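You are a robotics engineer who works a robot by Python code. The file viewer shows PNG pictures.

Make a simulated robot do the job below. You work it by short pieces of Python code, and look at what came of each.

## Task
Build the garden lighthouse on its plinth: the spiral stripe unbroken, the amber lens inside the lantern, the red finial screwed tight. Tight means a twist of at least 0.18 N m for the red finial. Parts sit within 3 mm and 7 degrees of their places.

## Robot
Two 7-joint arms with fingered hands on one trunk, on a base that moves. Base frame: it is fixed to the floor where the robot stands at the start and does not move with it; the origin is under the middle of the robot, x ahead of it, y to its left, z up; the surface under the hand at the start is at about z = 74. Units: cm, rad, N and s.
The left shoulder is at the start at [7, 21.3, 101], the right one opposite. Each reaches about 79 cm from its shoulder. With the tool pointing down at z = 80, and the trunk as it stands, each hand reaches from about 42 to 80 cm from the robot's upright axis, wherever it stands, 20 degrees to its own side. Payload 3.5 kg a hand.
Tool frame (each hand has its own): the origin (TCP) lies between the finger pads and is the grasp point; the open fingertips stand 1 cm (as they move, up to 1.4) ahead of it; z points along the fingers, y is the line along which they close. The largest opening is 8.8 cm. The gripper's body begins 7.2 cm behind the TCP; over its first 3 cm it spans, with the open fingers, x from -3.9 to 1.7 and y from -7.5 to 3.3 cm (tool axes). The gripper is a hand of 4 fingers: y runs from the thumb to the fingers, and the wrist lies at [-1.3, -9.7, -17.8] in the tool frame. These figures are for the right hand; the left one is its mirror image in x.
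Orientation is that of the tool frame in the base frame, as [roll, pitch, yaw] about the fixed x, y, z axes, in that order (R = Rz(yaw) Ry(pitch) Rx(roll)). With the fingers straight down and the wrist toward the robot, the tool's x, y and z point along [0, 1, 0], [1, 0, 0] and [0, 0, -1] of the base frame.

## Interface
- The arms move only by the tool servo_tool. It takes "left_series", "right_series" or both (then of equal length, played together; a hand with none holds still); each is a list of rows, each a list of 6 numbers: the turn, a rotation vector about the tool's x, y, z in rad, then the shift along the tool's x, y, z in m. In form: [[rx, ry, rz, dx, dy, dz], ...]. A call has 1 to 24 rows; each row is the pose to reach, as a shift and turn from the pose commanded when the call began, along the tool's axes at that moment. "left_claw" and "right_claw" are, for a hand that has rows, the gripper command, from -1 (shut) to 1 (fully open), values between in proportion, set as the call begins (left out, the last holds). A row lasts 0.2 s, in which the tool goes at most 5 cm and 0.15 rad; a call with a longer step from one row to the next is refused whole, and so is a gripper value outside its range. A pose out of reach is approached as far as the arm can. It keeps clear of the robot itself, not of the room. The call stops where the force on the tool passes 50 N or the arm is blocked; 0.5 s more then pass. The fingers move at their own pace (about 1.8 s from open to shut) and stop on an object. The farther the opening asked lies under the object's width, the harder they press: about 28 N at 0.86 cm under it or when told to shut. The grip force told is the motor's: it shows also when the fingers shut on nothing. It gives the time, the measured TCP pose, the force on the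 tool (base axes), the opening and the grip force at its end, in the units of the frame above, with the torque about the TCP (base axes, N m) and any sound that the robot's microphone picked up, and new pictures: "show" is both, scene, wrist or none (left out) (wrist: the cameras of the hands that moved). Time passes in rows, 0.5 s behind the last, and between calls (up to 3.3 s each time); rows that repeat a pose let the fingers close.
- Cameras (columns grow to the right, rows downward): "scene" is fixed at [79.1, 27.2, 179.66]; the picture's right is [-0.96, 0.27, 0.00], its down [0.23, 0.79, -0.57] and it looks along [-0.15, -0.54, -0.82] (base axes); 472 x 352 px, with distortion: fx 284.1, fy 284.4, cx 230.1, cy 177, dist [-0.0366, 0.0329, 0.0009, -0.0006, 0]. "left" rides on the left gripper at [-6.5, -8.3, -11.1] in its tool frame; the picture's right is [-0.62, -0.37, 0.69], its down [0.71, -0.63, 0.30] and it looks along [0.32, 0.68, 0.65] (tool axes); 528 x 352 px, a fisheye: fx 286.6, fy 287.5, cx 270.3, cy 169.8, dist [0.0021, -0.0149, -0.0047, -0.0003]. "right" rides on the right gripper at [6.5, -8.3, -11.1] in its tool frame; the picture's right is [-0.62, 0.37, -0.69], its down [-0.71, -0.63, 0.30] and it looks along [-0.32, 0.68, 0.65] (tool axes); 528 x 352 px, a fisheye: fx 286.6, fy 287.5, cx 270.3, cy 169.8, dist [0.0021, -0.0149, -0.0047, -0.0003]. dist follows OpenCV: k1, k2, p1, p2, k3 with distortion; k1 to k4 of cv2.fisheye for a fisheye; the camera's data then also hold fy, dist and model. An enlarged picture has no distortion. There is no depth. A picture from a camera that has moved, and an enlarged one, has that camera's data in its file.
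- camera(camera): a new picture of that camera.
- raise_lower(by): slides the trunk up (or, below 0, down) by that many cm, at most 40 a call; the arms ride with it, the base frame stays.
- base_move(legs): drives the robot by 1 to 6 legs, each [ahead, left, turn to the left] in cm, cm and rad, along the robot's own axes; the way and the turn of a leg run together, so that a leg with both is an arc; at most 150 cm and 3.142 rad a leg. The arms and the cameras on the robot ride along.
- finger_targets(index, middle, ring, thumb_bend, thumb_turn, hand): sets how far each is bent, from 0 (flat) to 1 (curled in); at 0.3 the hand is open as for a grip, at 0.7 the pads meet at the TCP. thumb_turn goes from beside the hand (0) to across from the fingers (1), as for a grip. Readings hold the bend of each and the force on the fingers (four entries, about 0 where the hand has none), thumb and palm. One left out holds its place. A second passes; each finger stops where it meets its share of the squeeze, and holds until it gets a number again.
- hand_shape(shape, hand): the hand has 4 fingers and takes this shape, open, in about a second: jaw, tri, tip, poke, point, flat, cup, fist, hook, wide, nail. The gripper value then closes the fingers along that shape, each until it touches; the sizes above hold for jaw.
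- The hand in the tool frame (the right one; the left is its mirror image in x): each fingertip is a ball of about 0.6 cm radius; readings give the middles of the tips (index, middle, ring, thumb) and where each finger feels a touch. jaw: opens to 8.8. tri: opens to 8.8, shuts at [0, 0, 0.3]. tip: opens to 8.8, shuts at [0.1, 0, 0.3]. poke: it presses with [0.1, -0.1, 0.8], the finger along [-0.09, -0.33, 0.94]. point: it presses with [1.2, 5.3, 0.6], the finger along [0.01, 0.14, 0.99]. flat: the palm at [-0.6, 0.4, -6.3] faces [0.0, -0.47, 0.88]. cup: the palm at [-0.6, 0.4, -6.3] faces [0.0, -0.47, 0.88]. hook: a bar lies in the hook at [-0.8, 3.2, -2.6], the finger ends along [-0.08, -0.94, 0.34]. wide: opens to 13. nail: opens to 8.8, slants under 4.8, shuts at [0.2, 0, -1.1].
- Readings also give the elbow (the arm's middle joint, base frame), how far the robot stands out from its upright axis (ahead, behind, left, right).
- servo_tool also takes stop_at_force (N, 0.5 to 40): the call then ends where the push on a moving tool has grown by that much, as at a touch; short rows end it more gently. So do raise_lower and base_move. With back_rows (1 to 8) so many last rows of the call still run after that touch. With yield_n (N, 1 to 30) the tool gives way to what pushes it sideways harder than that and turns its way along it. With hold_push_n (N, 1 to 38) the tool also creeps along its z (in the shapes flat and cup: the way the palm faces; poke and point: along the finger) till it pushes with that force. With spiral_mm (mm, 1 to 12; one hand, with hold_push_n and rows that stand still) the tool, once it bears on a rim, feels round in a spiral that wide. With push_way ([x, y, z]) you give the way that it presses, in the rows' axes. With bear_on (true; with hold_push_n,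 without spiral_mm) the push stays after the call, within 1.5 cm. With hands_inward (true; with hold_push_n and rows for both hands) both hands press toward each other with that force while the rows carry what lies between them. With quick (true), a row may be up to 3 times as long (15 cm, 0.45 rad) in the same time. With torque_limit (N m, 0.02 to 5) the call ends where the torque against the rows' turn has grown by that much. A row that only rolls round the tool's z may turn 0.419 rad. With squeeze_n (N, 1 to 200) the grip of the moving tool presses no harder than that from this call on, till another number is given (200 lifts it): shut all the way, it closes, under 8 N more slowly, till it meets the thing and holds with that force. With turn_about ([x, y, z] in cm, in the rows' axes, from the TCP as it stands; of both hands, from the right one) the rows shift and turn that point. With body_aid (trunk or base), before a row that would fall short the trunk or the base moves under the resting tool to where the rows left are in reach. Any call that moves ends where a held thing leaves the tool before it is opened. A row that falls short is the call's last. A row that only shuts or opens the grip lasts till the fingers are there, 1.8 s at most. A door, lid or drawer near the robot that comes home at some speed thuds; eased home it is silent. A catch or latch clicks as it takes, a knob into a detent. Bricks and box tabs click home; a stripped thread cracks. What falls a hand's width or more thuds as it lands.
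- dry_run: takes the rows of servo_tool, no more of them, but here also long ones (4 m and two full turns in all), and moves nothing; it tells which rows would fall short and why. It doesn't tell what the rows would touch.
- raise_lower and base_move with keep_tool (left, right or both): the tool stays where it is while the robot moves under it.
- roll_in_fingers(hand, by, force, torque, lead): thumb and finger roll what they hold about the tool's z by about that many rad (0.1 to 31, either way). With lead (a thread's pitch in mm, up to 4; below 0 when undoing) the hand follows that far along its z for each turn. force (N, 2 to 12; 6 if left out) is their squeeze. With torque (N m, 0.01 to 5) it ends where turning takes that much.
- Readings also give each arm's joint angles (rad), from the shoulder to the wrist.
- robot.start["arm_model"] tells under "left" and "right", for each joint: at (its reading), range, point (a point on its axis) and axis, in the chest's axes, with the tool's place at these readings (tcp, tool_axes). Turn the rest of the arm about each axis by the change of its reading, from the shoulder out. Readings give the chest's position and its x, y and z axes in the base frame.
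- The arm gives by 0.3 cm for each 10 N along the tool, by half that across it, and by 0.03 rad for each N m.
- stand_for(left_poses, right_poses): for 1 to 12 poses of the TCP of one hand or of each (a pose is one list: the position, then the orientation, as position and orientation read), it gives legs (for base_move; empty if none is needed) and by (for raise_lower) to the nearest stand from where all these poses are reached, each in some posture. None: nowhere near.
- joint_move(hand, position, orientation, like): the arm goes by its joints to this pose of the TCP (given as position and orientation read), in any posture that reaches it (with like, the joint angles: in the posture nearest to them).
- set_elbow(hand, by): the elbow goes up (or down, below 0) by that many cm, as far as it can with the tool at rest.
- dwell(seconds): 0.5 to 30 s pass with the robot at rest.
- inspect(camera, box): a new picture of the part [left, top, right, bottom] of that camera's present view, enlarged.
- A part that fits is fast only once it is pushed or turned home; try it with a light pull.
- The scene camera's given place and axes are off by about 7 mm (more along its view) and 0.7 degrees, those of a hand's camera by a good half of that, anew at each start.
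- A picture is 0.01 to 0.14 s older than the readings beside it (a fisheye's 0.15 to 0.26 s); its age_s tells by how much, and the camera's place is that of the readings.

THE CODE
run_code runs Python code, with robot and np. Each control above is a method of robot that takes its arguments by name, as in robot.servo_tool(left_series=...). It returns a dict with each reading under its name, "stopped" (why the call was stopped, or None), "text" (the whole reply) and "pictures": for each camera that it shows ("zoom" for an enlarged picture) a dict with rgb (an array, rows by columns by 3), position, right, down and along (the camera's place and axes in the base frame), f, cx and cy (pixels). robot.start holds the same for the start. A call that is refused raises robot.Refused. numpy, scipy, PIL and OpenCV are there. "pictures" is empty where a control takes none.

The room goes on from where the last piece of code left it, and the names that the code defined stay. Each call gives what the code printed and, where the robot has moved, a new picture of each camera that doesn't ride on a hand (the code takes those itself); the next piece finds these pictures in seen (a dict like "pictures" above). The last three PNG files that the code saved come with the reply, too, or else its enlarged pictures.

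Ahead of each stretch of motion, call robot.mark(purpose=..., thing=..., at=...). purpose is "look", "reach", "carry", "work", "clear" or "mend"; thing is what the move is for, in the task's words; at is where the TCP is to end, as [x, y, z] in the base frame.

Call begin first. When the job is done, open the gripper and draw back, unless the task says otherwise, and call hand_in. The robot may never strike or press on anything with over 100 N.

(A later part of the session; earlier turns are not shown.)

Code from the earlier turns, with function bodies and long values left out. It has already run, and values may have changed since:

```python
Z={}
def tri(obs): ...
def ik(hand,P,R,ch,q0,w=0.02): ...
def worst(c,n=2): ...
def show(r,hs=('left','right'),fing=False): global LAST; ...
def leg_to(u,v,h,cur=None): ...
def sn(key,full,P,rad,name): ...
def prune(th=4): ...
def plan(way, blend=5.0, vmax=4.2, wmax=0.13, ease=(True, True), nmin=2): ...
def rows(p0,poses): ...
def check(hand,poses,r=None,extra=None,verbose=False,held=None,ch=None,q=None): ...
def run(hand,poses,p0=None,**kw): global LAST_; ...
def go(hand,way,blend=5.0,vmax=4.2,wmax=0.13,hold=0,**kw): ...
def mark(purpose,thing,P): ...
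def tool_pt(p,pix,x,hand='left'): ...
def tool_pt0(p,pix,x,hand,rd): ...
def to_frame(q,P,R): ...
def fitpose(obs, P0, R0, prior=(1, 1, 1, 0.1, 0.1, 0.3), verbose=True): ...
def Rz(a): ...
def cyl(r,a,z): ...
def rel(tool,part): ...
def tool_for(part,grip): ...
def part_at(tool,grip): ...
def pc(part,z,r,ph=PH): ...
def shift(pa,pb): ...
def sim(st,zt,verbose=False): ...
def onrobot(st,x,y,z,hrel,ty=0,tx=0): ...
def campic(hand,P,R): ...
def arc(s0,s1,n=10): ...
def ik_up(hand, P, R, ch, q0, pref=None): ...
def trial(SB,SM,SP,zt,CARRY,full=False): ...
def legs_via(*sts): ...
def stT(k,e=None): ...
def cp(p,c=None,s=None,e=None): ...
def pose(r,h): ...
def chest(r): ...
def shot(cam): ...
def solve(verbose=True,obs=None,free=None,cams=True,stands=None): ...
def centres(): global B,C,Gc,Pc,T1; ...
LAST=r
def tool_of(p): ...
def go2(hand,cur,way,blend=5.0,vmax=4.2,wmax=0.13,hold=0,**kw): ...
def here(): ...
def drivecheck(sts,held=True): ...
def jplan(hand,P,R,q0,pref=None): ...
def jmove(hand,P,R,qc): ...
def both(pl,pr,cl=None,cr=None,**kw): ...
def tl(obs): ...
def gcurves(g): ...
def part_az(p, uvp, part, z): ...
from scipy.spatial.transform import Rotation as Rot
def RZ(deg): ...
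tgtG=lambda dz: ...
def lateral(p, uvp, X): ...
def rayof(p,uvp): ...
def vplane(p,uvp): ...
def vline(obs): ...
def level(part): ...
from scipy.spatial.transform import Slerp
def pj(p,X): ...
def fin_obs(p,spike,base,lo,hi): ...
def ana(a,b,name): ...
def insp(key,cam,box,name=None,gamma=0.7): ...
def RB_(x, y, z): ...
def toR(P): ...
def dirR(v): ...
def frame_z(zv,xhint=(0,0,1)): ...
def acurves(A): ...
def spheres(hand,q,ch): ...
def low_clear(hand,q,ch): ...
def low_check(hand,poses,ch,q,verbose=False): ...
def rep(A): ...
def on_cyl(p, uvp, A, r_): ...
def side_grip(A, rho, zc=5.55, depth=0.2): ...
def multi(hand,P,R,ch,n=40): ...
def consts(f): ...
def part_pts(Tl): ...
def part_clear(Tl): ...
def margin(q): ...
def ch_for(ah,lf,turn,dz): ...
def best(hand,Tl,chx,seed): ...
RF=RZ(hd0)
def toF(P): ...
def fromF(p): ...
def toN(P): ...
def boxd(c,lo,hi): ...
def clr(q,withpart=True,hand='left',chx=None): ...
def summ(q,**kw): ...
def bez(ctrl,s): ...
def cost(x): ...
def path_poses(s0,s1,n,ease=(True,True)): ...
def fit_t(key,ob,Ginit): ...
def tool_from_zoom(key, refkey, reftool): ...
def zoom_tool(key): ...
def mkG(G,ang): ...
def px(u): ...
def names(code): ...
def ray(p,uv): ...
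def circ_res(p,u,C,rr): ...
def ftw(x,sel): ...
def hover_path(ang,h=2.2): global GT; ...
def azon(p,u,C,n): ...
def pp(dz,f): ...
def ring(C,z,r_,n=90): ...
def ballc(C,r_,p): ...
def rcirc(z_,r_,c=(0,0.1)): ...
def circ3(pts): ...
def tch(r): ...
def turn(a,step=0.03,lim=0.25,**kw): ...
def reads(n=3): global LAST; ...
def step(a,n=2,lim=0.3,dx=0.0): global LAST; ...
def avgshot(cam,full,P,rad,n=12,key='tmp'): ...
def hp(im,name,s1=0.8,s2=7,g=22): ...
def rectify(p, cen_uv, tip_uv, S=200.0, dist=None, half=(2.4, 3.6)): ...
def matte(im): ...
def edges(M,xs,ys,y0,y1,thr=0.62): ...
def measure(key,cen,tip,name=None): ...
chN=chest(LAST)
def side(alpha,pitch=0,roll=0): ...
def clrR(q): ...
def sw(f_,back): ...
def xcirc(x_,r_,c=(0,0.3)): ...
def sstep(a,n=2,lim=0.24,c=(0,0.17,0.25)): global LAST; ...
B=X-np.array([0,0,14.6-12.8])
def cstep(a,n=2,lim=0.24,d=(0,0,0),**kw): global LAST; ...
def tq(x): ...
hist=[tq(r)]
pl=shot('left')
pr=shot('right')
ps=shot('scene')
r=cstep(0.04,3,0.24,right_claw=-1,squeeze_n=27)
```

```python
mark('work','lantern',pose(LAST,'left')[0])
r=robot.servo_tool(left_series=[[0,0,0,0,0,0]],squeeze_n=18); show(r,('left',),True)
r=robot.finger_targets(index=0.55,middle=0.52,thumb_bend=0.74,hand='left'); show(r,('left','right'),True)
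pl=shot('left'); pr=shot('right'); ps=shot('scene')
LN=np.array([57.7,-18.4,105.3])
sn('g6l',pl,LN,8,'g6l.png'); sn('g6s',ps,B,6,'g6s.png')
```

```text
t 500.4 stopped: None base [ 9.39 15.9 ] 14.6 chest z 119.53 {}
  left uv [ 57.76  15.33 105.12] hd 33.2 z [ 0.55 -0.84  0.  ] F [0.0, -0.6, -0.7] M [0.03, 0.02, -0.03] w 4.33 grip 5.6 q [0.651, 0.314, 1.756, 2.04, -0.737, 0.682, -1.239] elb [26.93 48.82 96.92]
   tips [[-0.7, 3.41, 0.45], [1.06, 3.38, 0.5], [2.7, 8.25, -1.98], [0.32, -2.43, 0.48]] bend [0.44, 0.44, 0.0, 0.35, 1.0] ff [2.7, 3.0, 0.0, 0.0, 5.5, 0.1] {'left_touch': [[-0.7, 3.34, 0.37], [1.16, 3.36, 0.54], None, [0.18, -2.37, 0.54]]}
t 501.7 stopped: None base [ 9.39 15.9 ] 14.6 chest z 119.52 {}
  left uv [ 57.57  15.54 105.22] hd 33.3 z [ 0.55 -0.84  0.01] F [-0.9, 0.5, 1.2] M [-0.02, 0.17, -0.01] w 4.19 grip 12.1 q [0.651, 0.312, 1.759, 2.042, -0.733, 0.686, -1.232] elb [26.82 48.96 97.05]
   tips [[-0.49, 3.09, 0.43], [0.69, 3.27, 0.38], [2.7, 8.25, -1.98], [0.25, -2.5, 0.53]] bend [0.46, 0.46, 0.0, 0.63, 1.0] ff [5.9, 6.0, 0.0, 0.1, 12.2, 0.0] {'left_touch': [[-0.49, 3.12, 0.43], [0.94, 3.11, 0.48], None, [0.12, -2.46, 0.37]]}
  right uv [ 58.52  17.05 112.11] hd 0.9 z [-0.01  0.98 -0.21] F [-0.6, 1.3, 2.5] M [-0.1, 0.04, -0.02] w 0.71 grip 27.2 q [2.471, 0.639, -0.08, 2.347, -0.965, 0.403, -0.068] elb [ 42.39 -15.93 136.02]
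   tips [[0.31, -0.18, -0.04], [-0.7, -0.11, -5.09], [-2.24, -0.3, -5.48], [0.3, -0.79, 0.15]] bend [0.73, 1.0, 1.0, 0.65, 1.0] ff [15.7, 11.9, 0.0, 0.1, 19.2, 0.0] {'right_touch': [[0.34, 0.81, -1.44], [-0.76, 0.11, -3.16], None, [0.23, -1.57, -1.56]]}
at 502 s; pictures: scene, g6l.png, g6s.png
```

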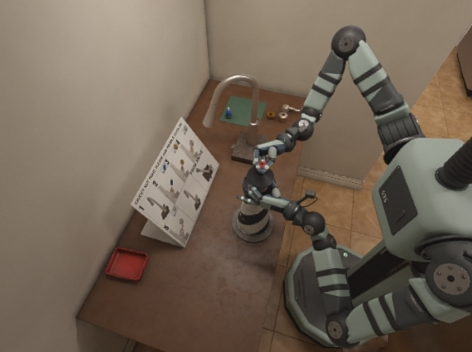

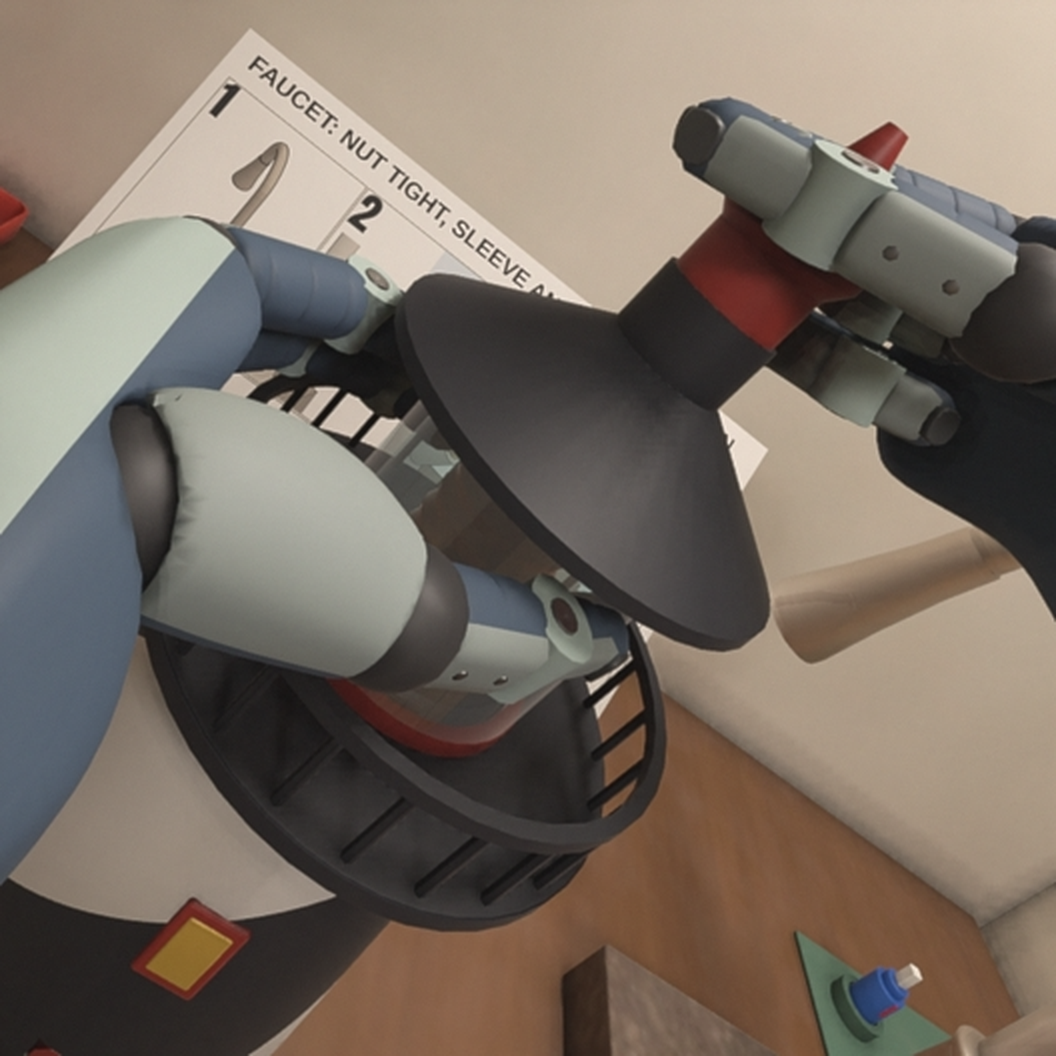

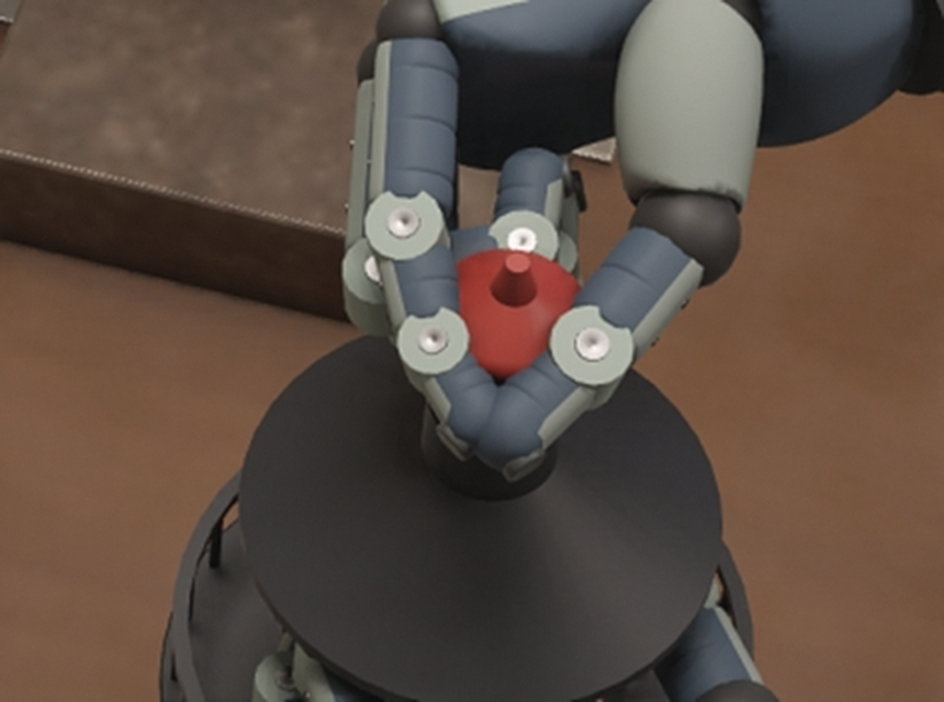

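```python
CB=[0.2,-0.15,-1.65]
mark('work','red finial',pose(LAST,'right')[0])
r=cstep(0.065,2,0.26); hist=[tq(r)]; print(hist,r['right_finger_force']); tot=0.065
for i in range(5):
    if r['stopped'] or hist[-1]>0.225 or abs(r['right_contact_force'][2])>6 or r['right_finger forces'][0]<8 or tot>0.17: break
    a=0.04 if hist[-1]<0.11 else (0.028 if hist[-1]<0.16 else 0.02)
    r=cstep(a,1,max(0.08,0.29-hist[-1])); hist.append(tq(r)); tot+=a; print(a,hist,r['right_finger_force'])
    if hist[-1]<hist[-2]-0.06: break
show(r,('left','right'))
pl=shot('left'); pr=shot('right'); ps=shot('scene')
sn('g7l',pl,LN,8,'g7l.png'); sn('g7s',ps,B,6,'g7s.png')
```

```text
t 502.6 None [] MR [-0.2, 0.08, 0.09] ML [-0.04, 0.1, 0.0] F [1.6, 0.4, 2.8] FL [-1.6, -0.1, 3.0] ff [19.3, 20.9, 0.1, 0.1, 27.1, 0.0] w 0.65 [[0.34, 0.76, -1.39], [-0.77, 0.09, -3.23], None, [0.21, -1.75, -1.65]] Lff [5.4, 5.5, 0.2, 0.1, 11.8, 0.0]
[0.075] 27.1
t 503.2 None [] MR [-0.18, 0.07, 0.08] ML [-0.03, 0.06, -0.03] F [2.8, -0.3, 3.4] FL [-1.8, -1.3, 1.7] ff [18.9, 20.8, 0.0, 0.0, 26.7, 0.0] w 0.6 [[0.28, 0.71, -1.41], [-0.79, 0.12, -3.2], None, [0.16, -1.77, -1.67]] Lff [4.9, 5.0, 0.0, 0.0, 11.8, 0.0]
0.04 [0.075, 0.045] 27.0
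t 504.0 None [] MR [-0.2, 0.13, 0.13] ML [-0.02, 0.06, -0.03] F [4.1, -1.0, 4.1] FL [-2.3, -0.1, 2.6] ff [20.2, 22.8, 0.0, 0.1, 26.3, 0.1] w 0.61 [[0.43, 0.74, -1.37], [-0.75, 0.14, -3.14], None, [0.17, -1.67, -1.67]] Lff [4.9, 4.9, 0.1, 0.1, 12.2, 0.0]
0.04 [0.075, 0.045, 0.073] 27.5
t 504.6 None [] MR [-0.16, 0.16, 0.07] ML [-0.01, 0.06, -0.05] F [3.4, 0.8, 6.5] FL [-2.6, -0.6, -0.3] ff [12.6, 18.0, 0.0, 0.0, 4.3, 0.1] w 0.57 [[0.43, 0.69, -1.41], [-0.78, 0.04, -3.01], None, [0.31, -1.77, -1.72]] Lff [3.0, 3.0, 0.0, 0.1, 9.6, 0.0]
0.04 [0.075, 0.045, 0.073, 0.043] 27.1
t 504.6 stopped: None base [ 9.39 15.9 ] 14.6 chest z 119.51 {}
  left uv [ 57.69  15.42 105.14] hd 33.3 z [ 0.55 -0.84  0.  ] F [-2.6, -0.6, -0.3] M [-0.01, 0.06, -0.05] w 4.36 grip 7.3 q [0.651, 0.314, 1.758, 2.04, -0.733, 0.684, -1.236] elb [26.69 48.61 96.87]
  right uv [ 58.71  17.04 112.31] hd -9.4 z [ 0.16  0.96 -0.21] F [3.4, 0.8, 6.5] M [-0.16, 0.16, 0.07] w 0.57 grip 27.1 q [2.438, 0.639, -0.016, 2.45, -0.99, 0.681, -0.15] elb [ 43.13 -15.71 135.72]
at 506 s; pictures: scene, g7l.png, g7s.png
```

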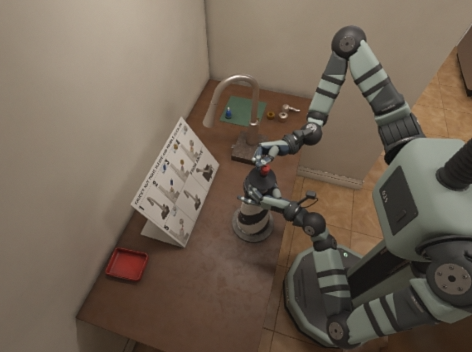

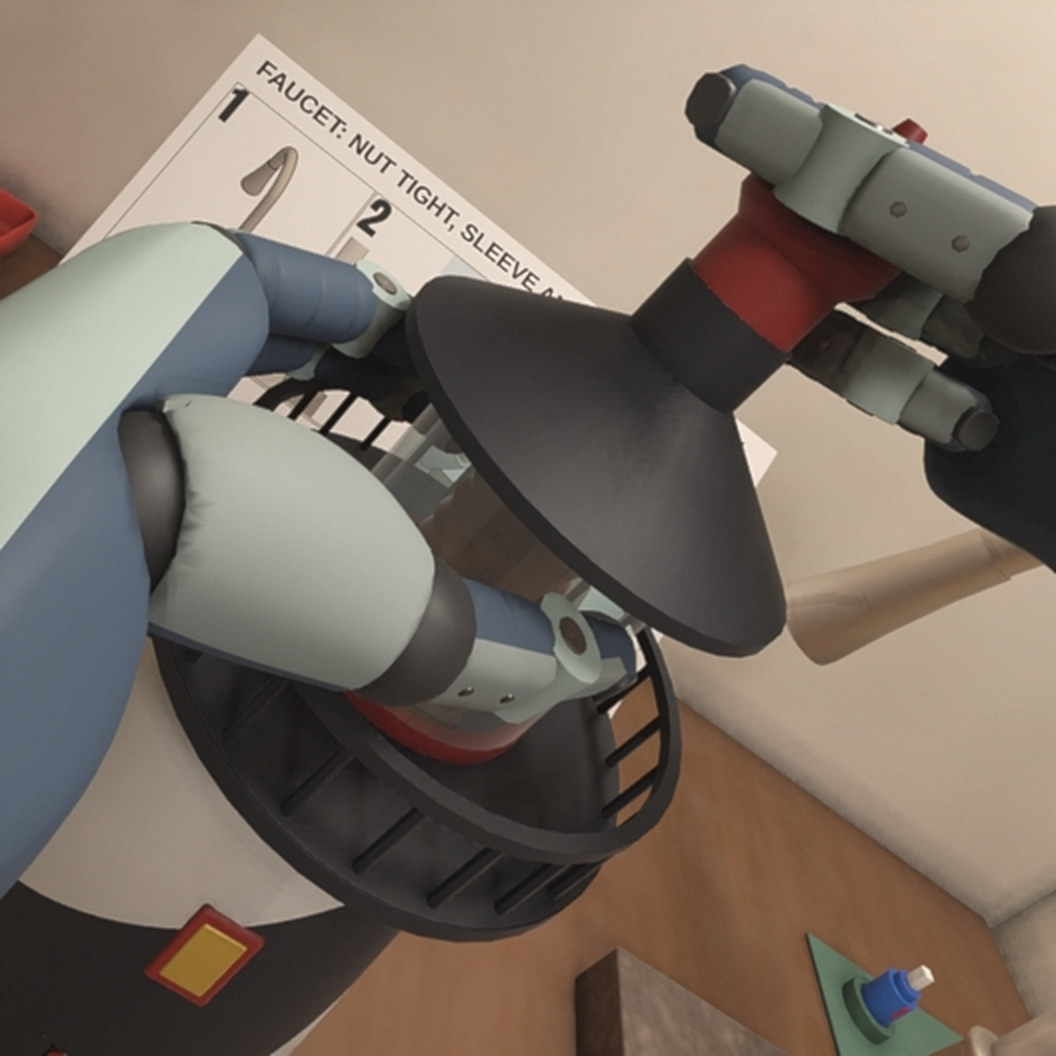

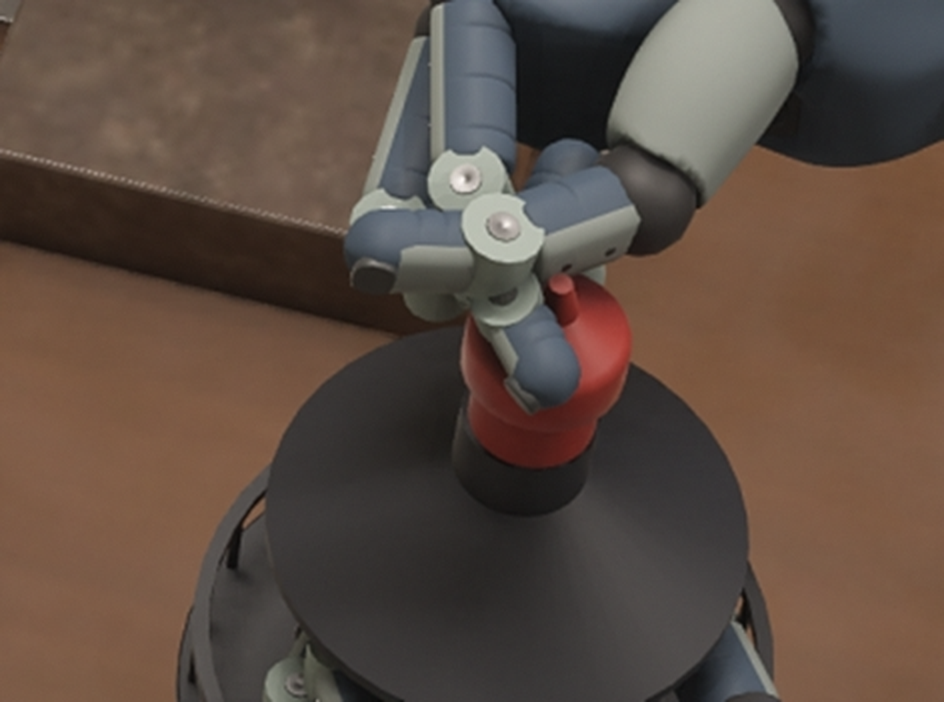

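```python
pl=shot('left'); pr=shot('right'); ps=shot('scene')
sn('g8r',pr,B,6,'g8r.png'); sn('g8l',pl,np.array([57.7,-18.4,101]),14,'g8l.png'); sn('g8s',ps,np.array([57.7,-18.4,98]),17,'g8s.png')
```

```text
at 507 s; pictures: g8r.png, g8l.png, g8s.png
```

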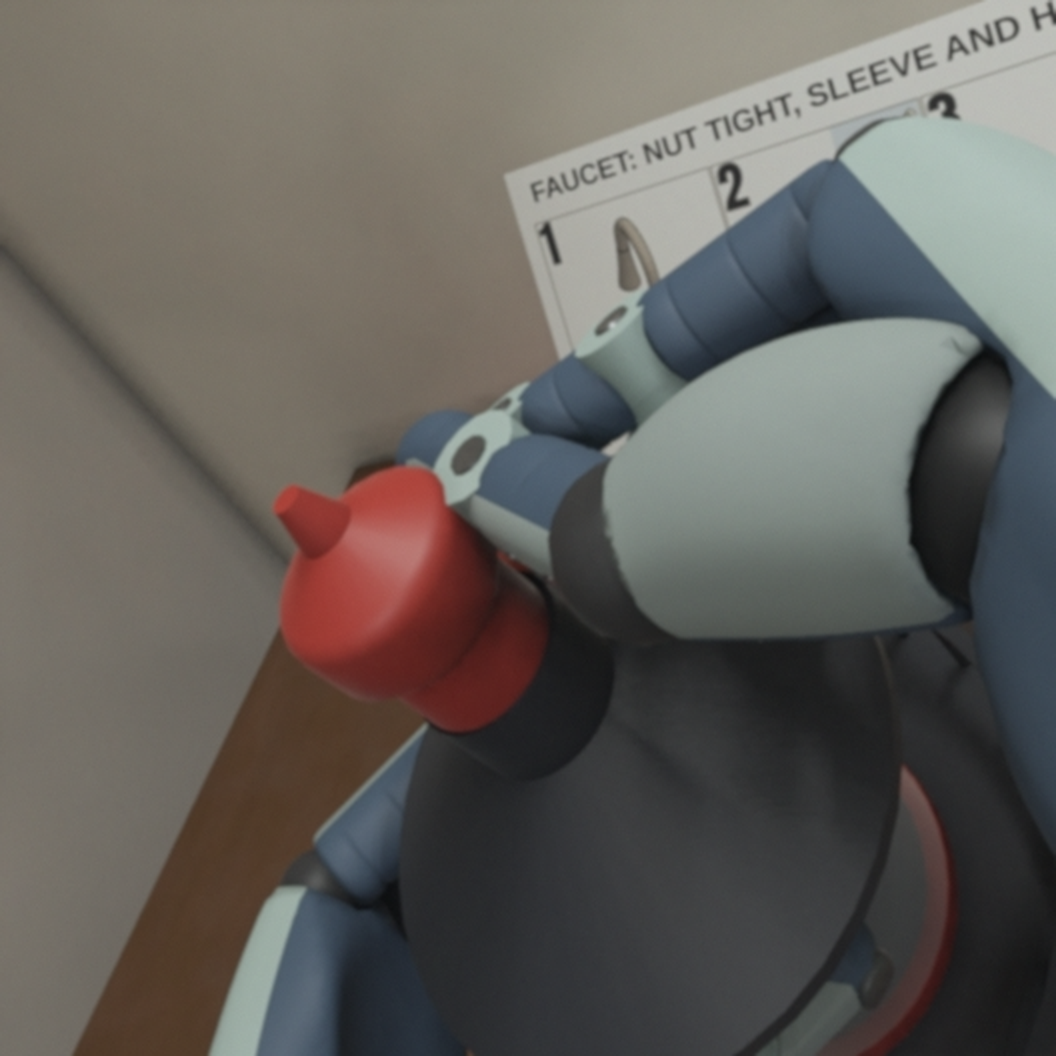

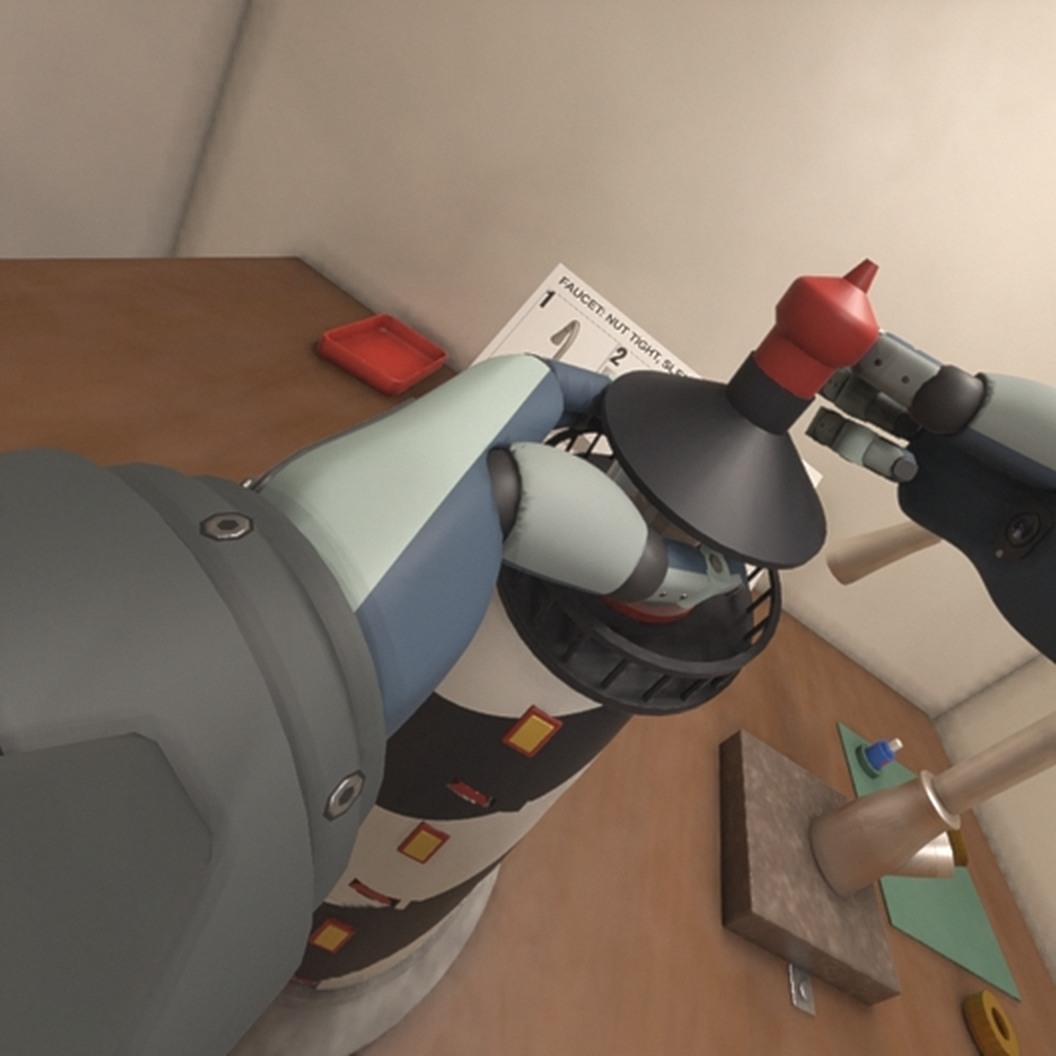

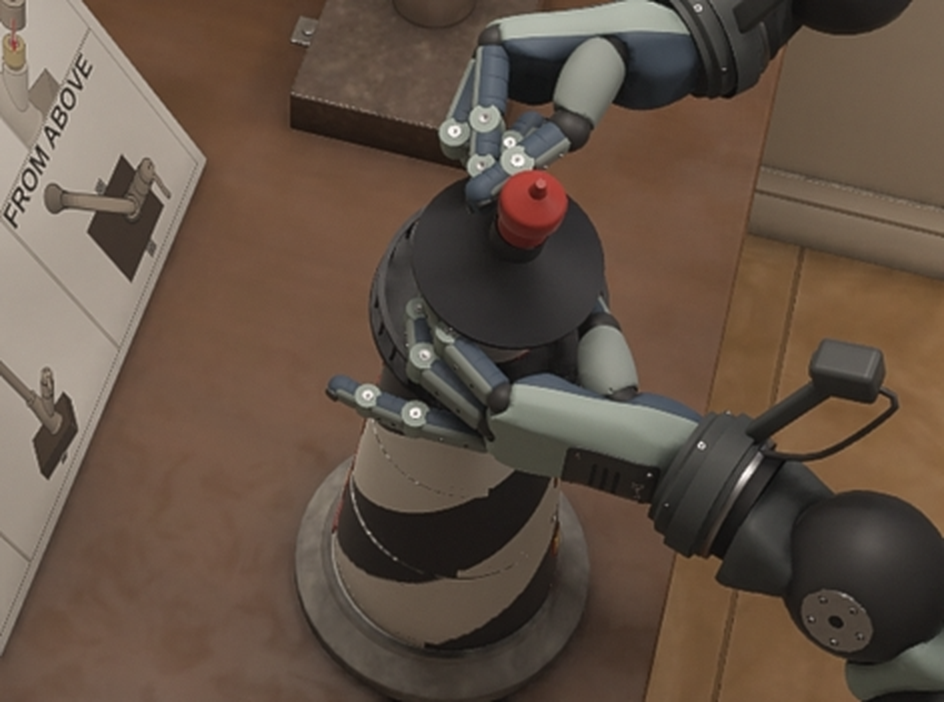

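```python
X8,res=tri([(cp(Z['g8r']),(290,502),2),(cp(Z['g8s']),(540,184),2),(cp(Z['g8l']),(870,265),2)]); print(X8,res)
toolR=tool_of(pr); P,R=toolR
print(P,R.round(2)); print('spike in tool',R.T@(X8-P),'barrel',R.T@(X8-np.array([-0.25,0.1,1.8])-P))
print(toF(P), toF(X8))
```

```text
[ 56.8  -15.93 114.67] [0.14, 0.1, 0.16]
[ 58.65 -17.51 112.14] [[ 0.14  0.74  0.66]
 [ 0.15 -0.67  0.72]
 [ 0.98 -0.   -0.21]]
spike in tool [ 2.45 -2.43 -0.6 ] barrel [ 0.71 -2.18 -0.13]
[ 49.27   1.2  112.14] [ 46.86   1.53 114.67]
at 507 s; pictures: none, as the robot has not moved
```

```python
P,R=pose(LAST,'right')
AXb=np.array([57.75,-18.42,112.5])
def hdir(al): a=np.radians(al); return RF@np.array([np.cos(a),np.sin(a),0])
W1=(P+np.array([0.8,-2.4,0.2]),side(86,12))
W2=(AXb-6.5*hdir(110)+np.array([0,0,1.0]),side(98,12))
W3=(AXb-12*hdir(108)+np.array([0,0,2.0]),side(105,14))
ps1=[(P+(W1[0]-P)*f,Slerp([0,1],Rot.from_matrix([R,W1[1]]))(f).as_matrix()) for f in (0.15,0.35,0.6,0.85)]
ps2=plan([ps1[-1],W2,W3],blend=3,vmax=2.0,ease=(False,True))
poses=ps1+ps2; rws=rows((P,R),poses); print(len(rws))
print(robot.dry_run(right_series=rws)['text'][:500])
q=np.array(LAST['right_joint angles'])
for Pp,Rp in poses[::2]+[poses[-1]]:
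    q,e=ik('right',Pp,Rp,chN,q); print(toF(Pp).round(1),q.round(2),round(e,2),clrR(q))
```

```text
12
every row is in reach
right fingertips at the last pose, as now bent (base frame): [[54.7, -30.0, 114.3], [53.0, -34.3, 114.5], [52.4, -35.1, 113.3], [54.8, -30.0, 114.9]]
[ 49.4   1.2 112.3] [ 2.45  0.63 -0.03  2.42 -0.97  0.64 -0.1 ] 0.0 {'faucet': (23.9, 'fore'), 'left': (4.7, 'fing'), 'trunk': (15.8, 'fore')}
[ 50.3   0.5 112.4] [ 2.48  0.64 -0.08  2.37 -0.95  0.54 -0.05] 0.0 {'faucet': (22.5, 'fore'), 'left': (5.0, 'fing'), 'trunk': (17.5, 'fore')}
[ 50.9  -1.7 112.8] [ 2.54  0.67 -0.17  2.29 -0.95  0.33 -0.  ] 0.0 {'faucet': (20.2, 'fore'), 'left': (5.9, 'fing'), 'trunk': (20.4, 'fore')}
[ 51.2  -5.1 113.3] [ 2.61  0.72 -0.3   2.17 -0.99  0.04  0.05] 0.0 {'faucet': (16.9, 'fore'), 'left': (7.4, 'fing'), 'trunk': (21.7, 'fore')}
[ 51.9  -8.6 114. ] [ 2.63  0.76 -0.37  2.02 -1.03 -0.19  0.12] 0.0 {'faucet': (12.9, 'fore'), 'left': (10.3, 'fing'), 'trunk': (22.4, 'fore')}
[ 52.6 -11.  114.4] [ 2.64  0.79 -0.39  1.9  -1.05 -0.33  0.18] 0.0 {'faucet': (10.3, 'fore'), 'left': (12.7, 'fing'), 'trunk': (23.0, 'fore')}
[ 52.7 -11.5 114.5] [ 2.64  0.8  -0.39  1.88 -1.06 -0.36  0.19] 0.0 {'faucet': (9.9, 'fore'), 'left': (13.2, 'fing'), 'trunk': (23.1, 'fore')}
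at 507 s; pictures: scene
```

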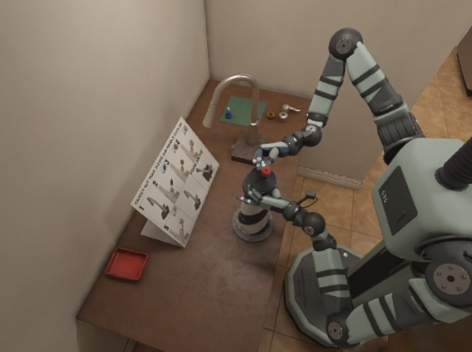

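```python
mark('clear','red finial',poses[-1][0])
r=robot.servo_tool(right_series=rws); show(r,('left','right'),True)
pl=shot('left'); pr=shot('right'); ps=shot('scene')
sn('h1r',pr,np.array([57.7,-18.4,100]),19,'h1r.png'); sn('h1l',pl,np.array([57.7,-18.4,101]),14,'h1l.png'); sn('h1s',ps,np.array([57.7,-18.4,98]),17,'h1s.png')
```

```text
t 507.9 stopped: stopped in row 1 (right hand): the held thing left the tool; the commanded pose is now the measured one base [ 9.4  15.89] 14.6 chest z 119.61 {}
  left uv [ 57.69  15.76 105.49] hd 33.5 z [ 0.55 -0.83  0.01] F [-1.5, 1.2, 0.1] M [0.01, -0.02, -0.02] w 4.19 grip 11.2 q [0.653, 0.319, 1.759, 2.047, -0.738, 0.686, -1.237] elb [26.42 48.93 96.71]
   tips [[-0.49, 3.03, 0.46], [0.59, 3.17, 0.23], [2.7, 8.25, -1.98], [0.64, -2.44, 0.41]] bend [0.47, 0.47, 0.0, 0.37, 1.0] ff [4.5, 5.7, 0.0, 0.0, 12.0, 0.1] {'left_touch': [[-0.49, 3.01, 0.33], [0.6, 3.07, 0.28], None, [0.51, -2.47, 0.44]]}
  right uv [ 58.84  16.74 112.06] hd -9.8 z [ 0.17  0.96 -0.21] F [1.1, -0.9, 0.6] M [-0.03, 0.02, 0.01] w 0.0 grip 26.8 q [2.44, 0.642, -0.021, 2.452, -0.984, 0.681, -0.14] elb [ 42.98 -15.64 135.59]
   tips [[0.35, -0.7, 0.09], [-0.82, -0.33, -4.58], [-2.12, -0.56, -5.29], [1.07, 1.23, -0.47]] bend [0.74, 0.98, 1.0, 0.77, 0.97] ff [0.1, 0.0, 0.0, 0.0, 0.0, 0.0] {}
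at 511 s; pictures: scene, h1r.png, h1l.png, h1s.png
```

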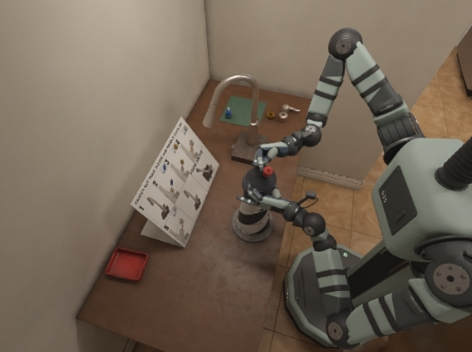

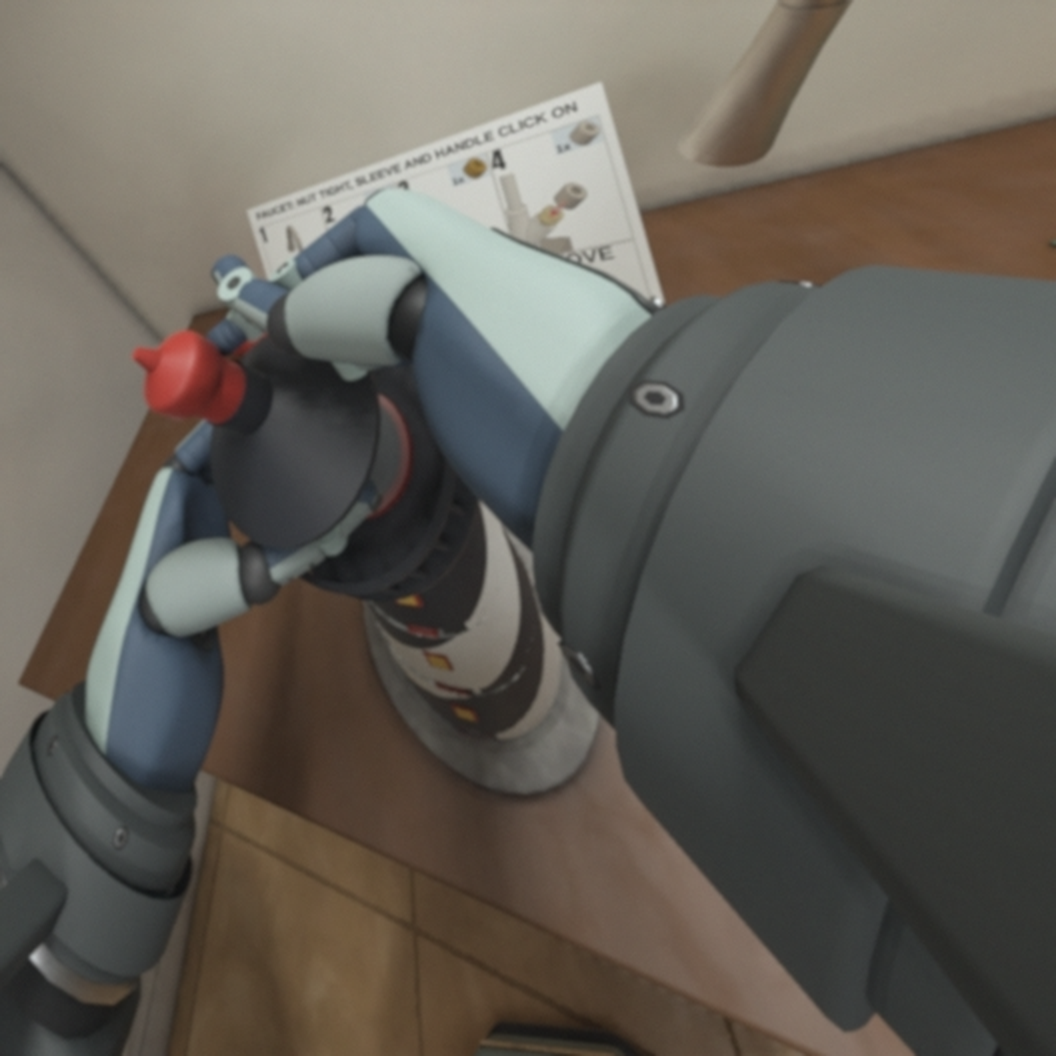

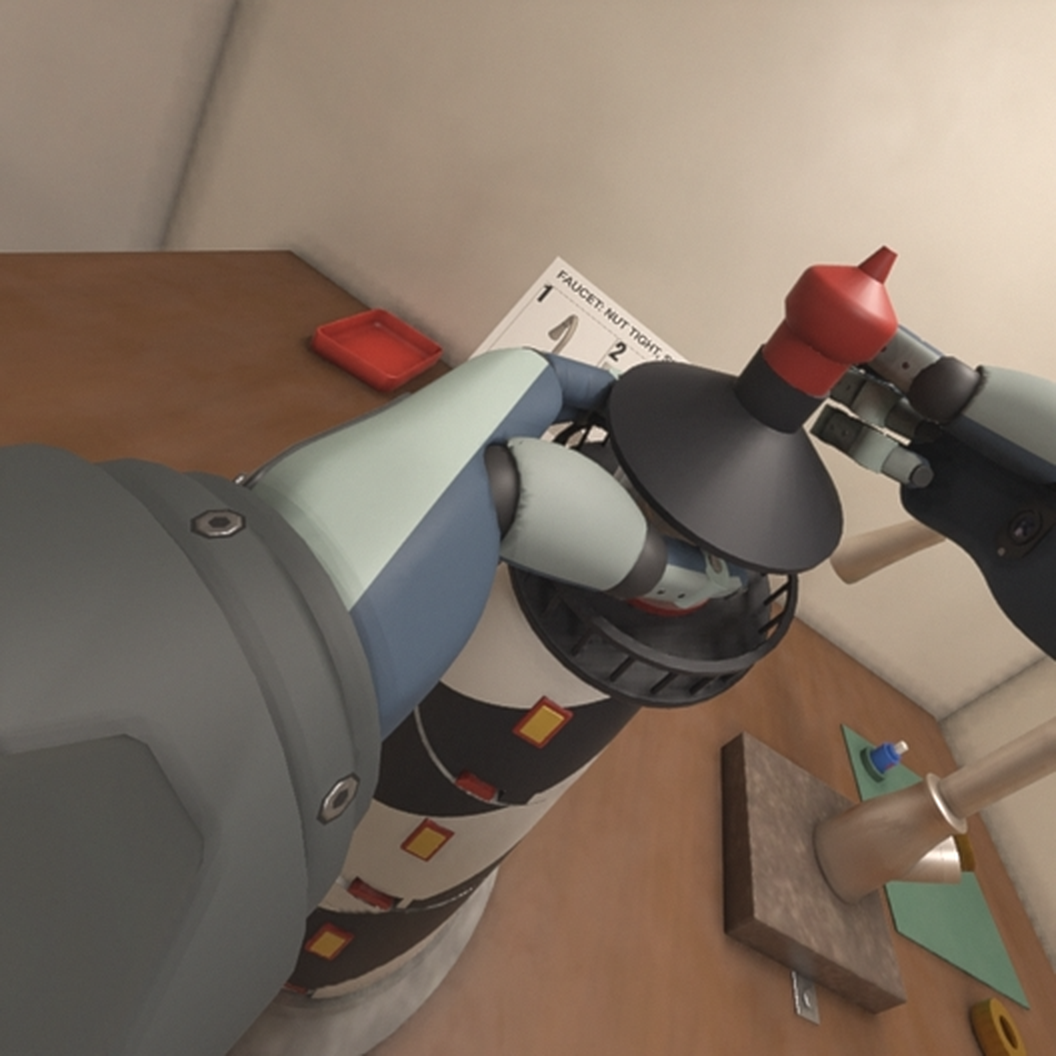

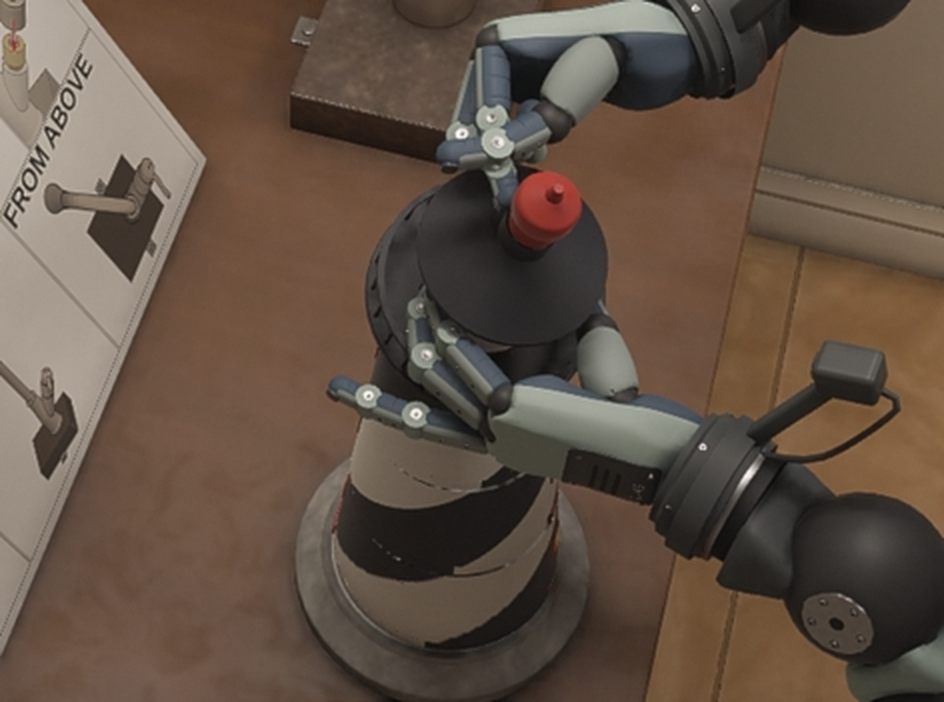

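```python
P,R=pose(LAST,'right')
W1=(P+np.array([0.8,-2.6,0.3]),side(86,12))
pA=plan([(P,R),W1,W2],blend=2,vmax=2.0,ease=(True,False))
pB=plan([W2,W3],vmax=2.0,ease=(False,True))
poses=pA+pB; rws=rows((P,R),poses); print(len(rws))
mark('clear','red finial',poses[-1][0])
r=robot.servo_tool(right_series=rws); show(r,('left','right'),True)
pl=shot('left'); pr=shot('right'); ps=shot('scene')
sn('h2r',pr,np.array([57.7,-18.4,100]),17,'h2r.png'); sn('h2l',pl,np.array([57.7,-18.4,101]),14,'h2l.png'); sn('h2s',ps,np.array([57.7,-18.4,98]),17,'h2s.png')
```

```text
11
t 511.7 stopped: stopped in row 3 (left hand): the held thing left the tool; the commanded pose is now the measured one base [ 9.4  15.89] 14.6 chest z 119.45 {}
  left uv [ 57.58  15.91 105.36] hd 33.5 z [ 0.55 -0.83  0.01] F [0.3, -0.6, -2.6] M [-0.01, 0.06, 0.03] w 4.21 grip 11.1 q [0.651, 0.325, 1.758, 2.049, -0.738, 0.681, -1.236] elb [26.81 49.19 96.64]
   tips [[-0.53, 3.12, 0.43], [0.69, 3.23, 0.42], [2.7, 8.25, -1.98], [0.41, -2.57, 0.54]] bend [0.46, 0.46, 0.0, 0.36, 1.0] ff [4.7, 6.2, 0.0, 0.0, 11.6, 0.1] {'left_touch': [[-0.51, 3.08, 0.44], [0.66, 3.18, 0.55], None, [0.45, -2.42, 0.36]]}
  right uv [ 59.53  16.08 112.12] hd -7.6 z [ 0.13  0.97 -0.2 ] F [-0.5, -0.1, -0.4] M [-0.02, 0.02, -0.01] w 0.0 grip 27.1 q [2.459, 0.66, -0.058, 2.403, -0.97, 0.583, -0.108] elb [ 42.61 -16.87 135.54]
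   tips [[0.46, -0.63, 0.0], [-0.71, -0.29, -4.61], [-2.14, -0.48, -5.27], [1.31, 0.84, -0.14]] bend [0.74, 0.98, 0.99, 0.81, 0.99] ff [0.0, 0.0, 0.0, 0.0, 0.0, 0.0] {}
at 514 s; pictures: scene, h2r.png, h2l.png, h2s.png
```

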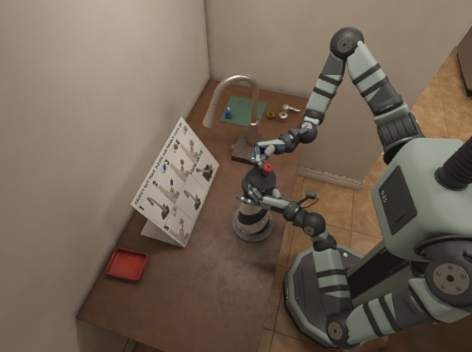

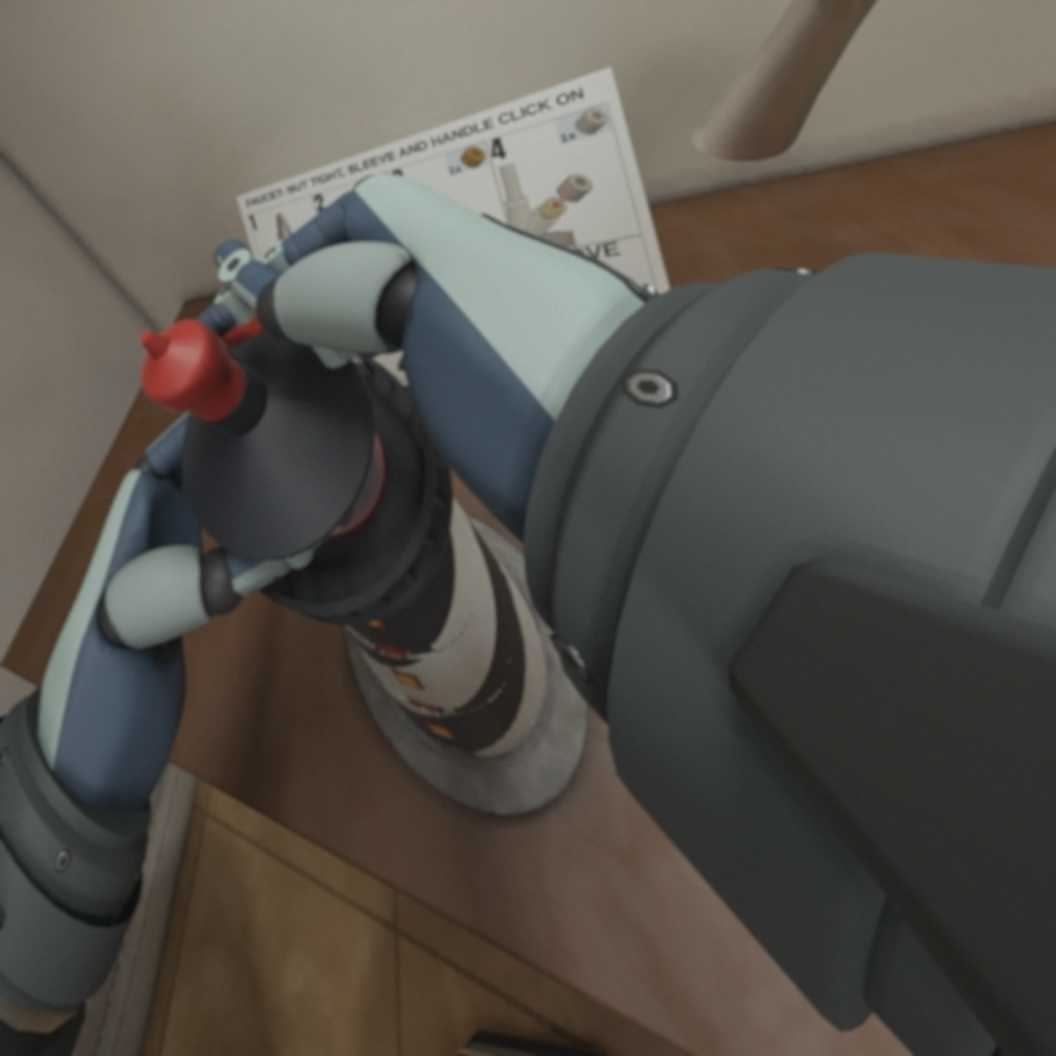

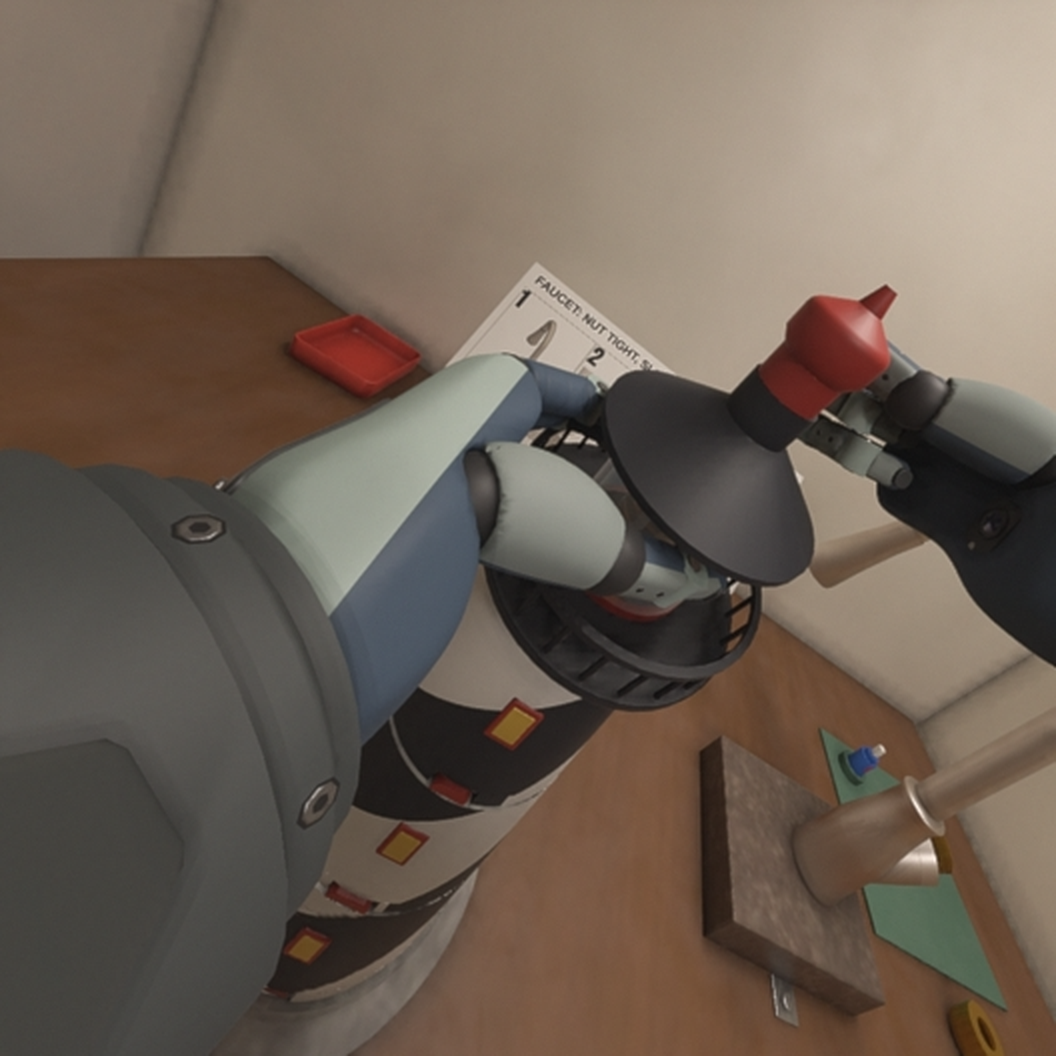

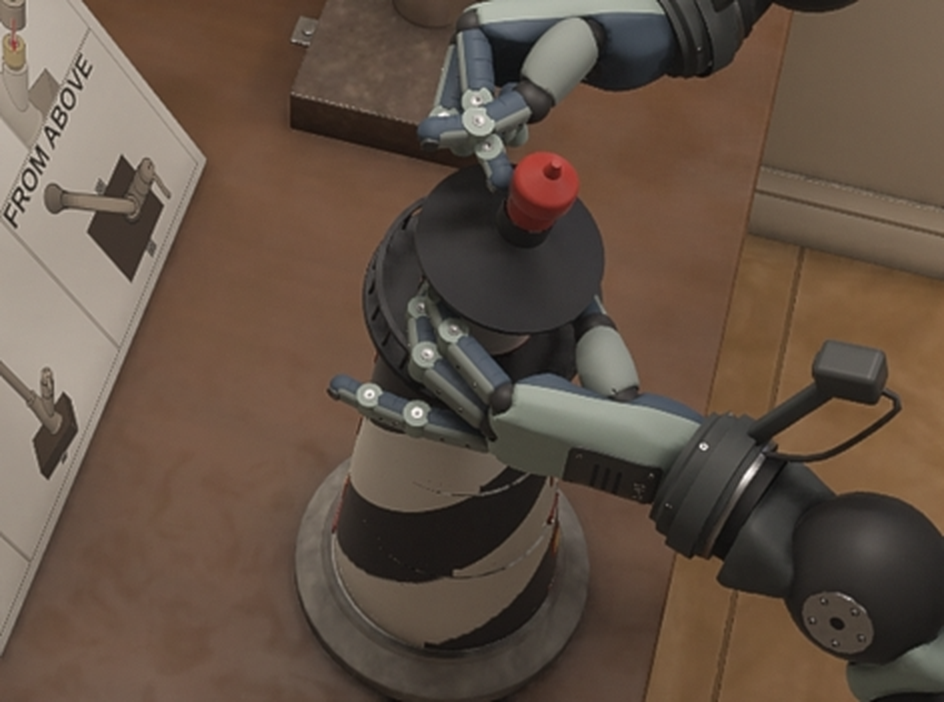

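```python
pl=shot('left'); pr=shot('right'); ps=shot('scene')
T0=np.array([57.0,-17.8,106])
sn('h3r',pr,T0,10,'h3r.png'); sn('h3l',pl,T0,10,'h3l.png'); sn('h3s',ps,T0,10,'h3s.png')
X8,res=tri([(cp(Z['h2r']),(148,340),2),(cp(Z['h2s']),(554,168),2),(cp(Z['h2l']),(890,291),2)]); print(X8,res)
X8,res=tri([(cp(Z['h1r']),(139,355),2),(cp(Z['h1s']),(557,189),2),(cp(Z['h1l']),(888,251),2)]); print(X8,res)
```

```text
[ 55.92 -16.71 114.63] [0.11, 0.18, 0.2]
[ 56.15 -15.21 114.81] [0.34, 0.29, 0.25]
at 518 s; pictures: h3r.png, h3l.png, h3s.png
```

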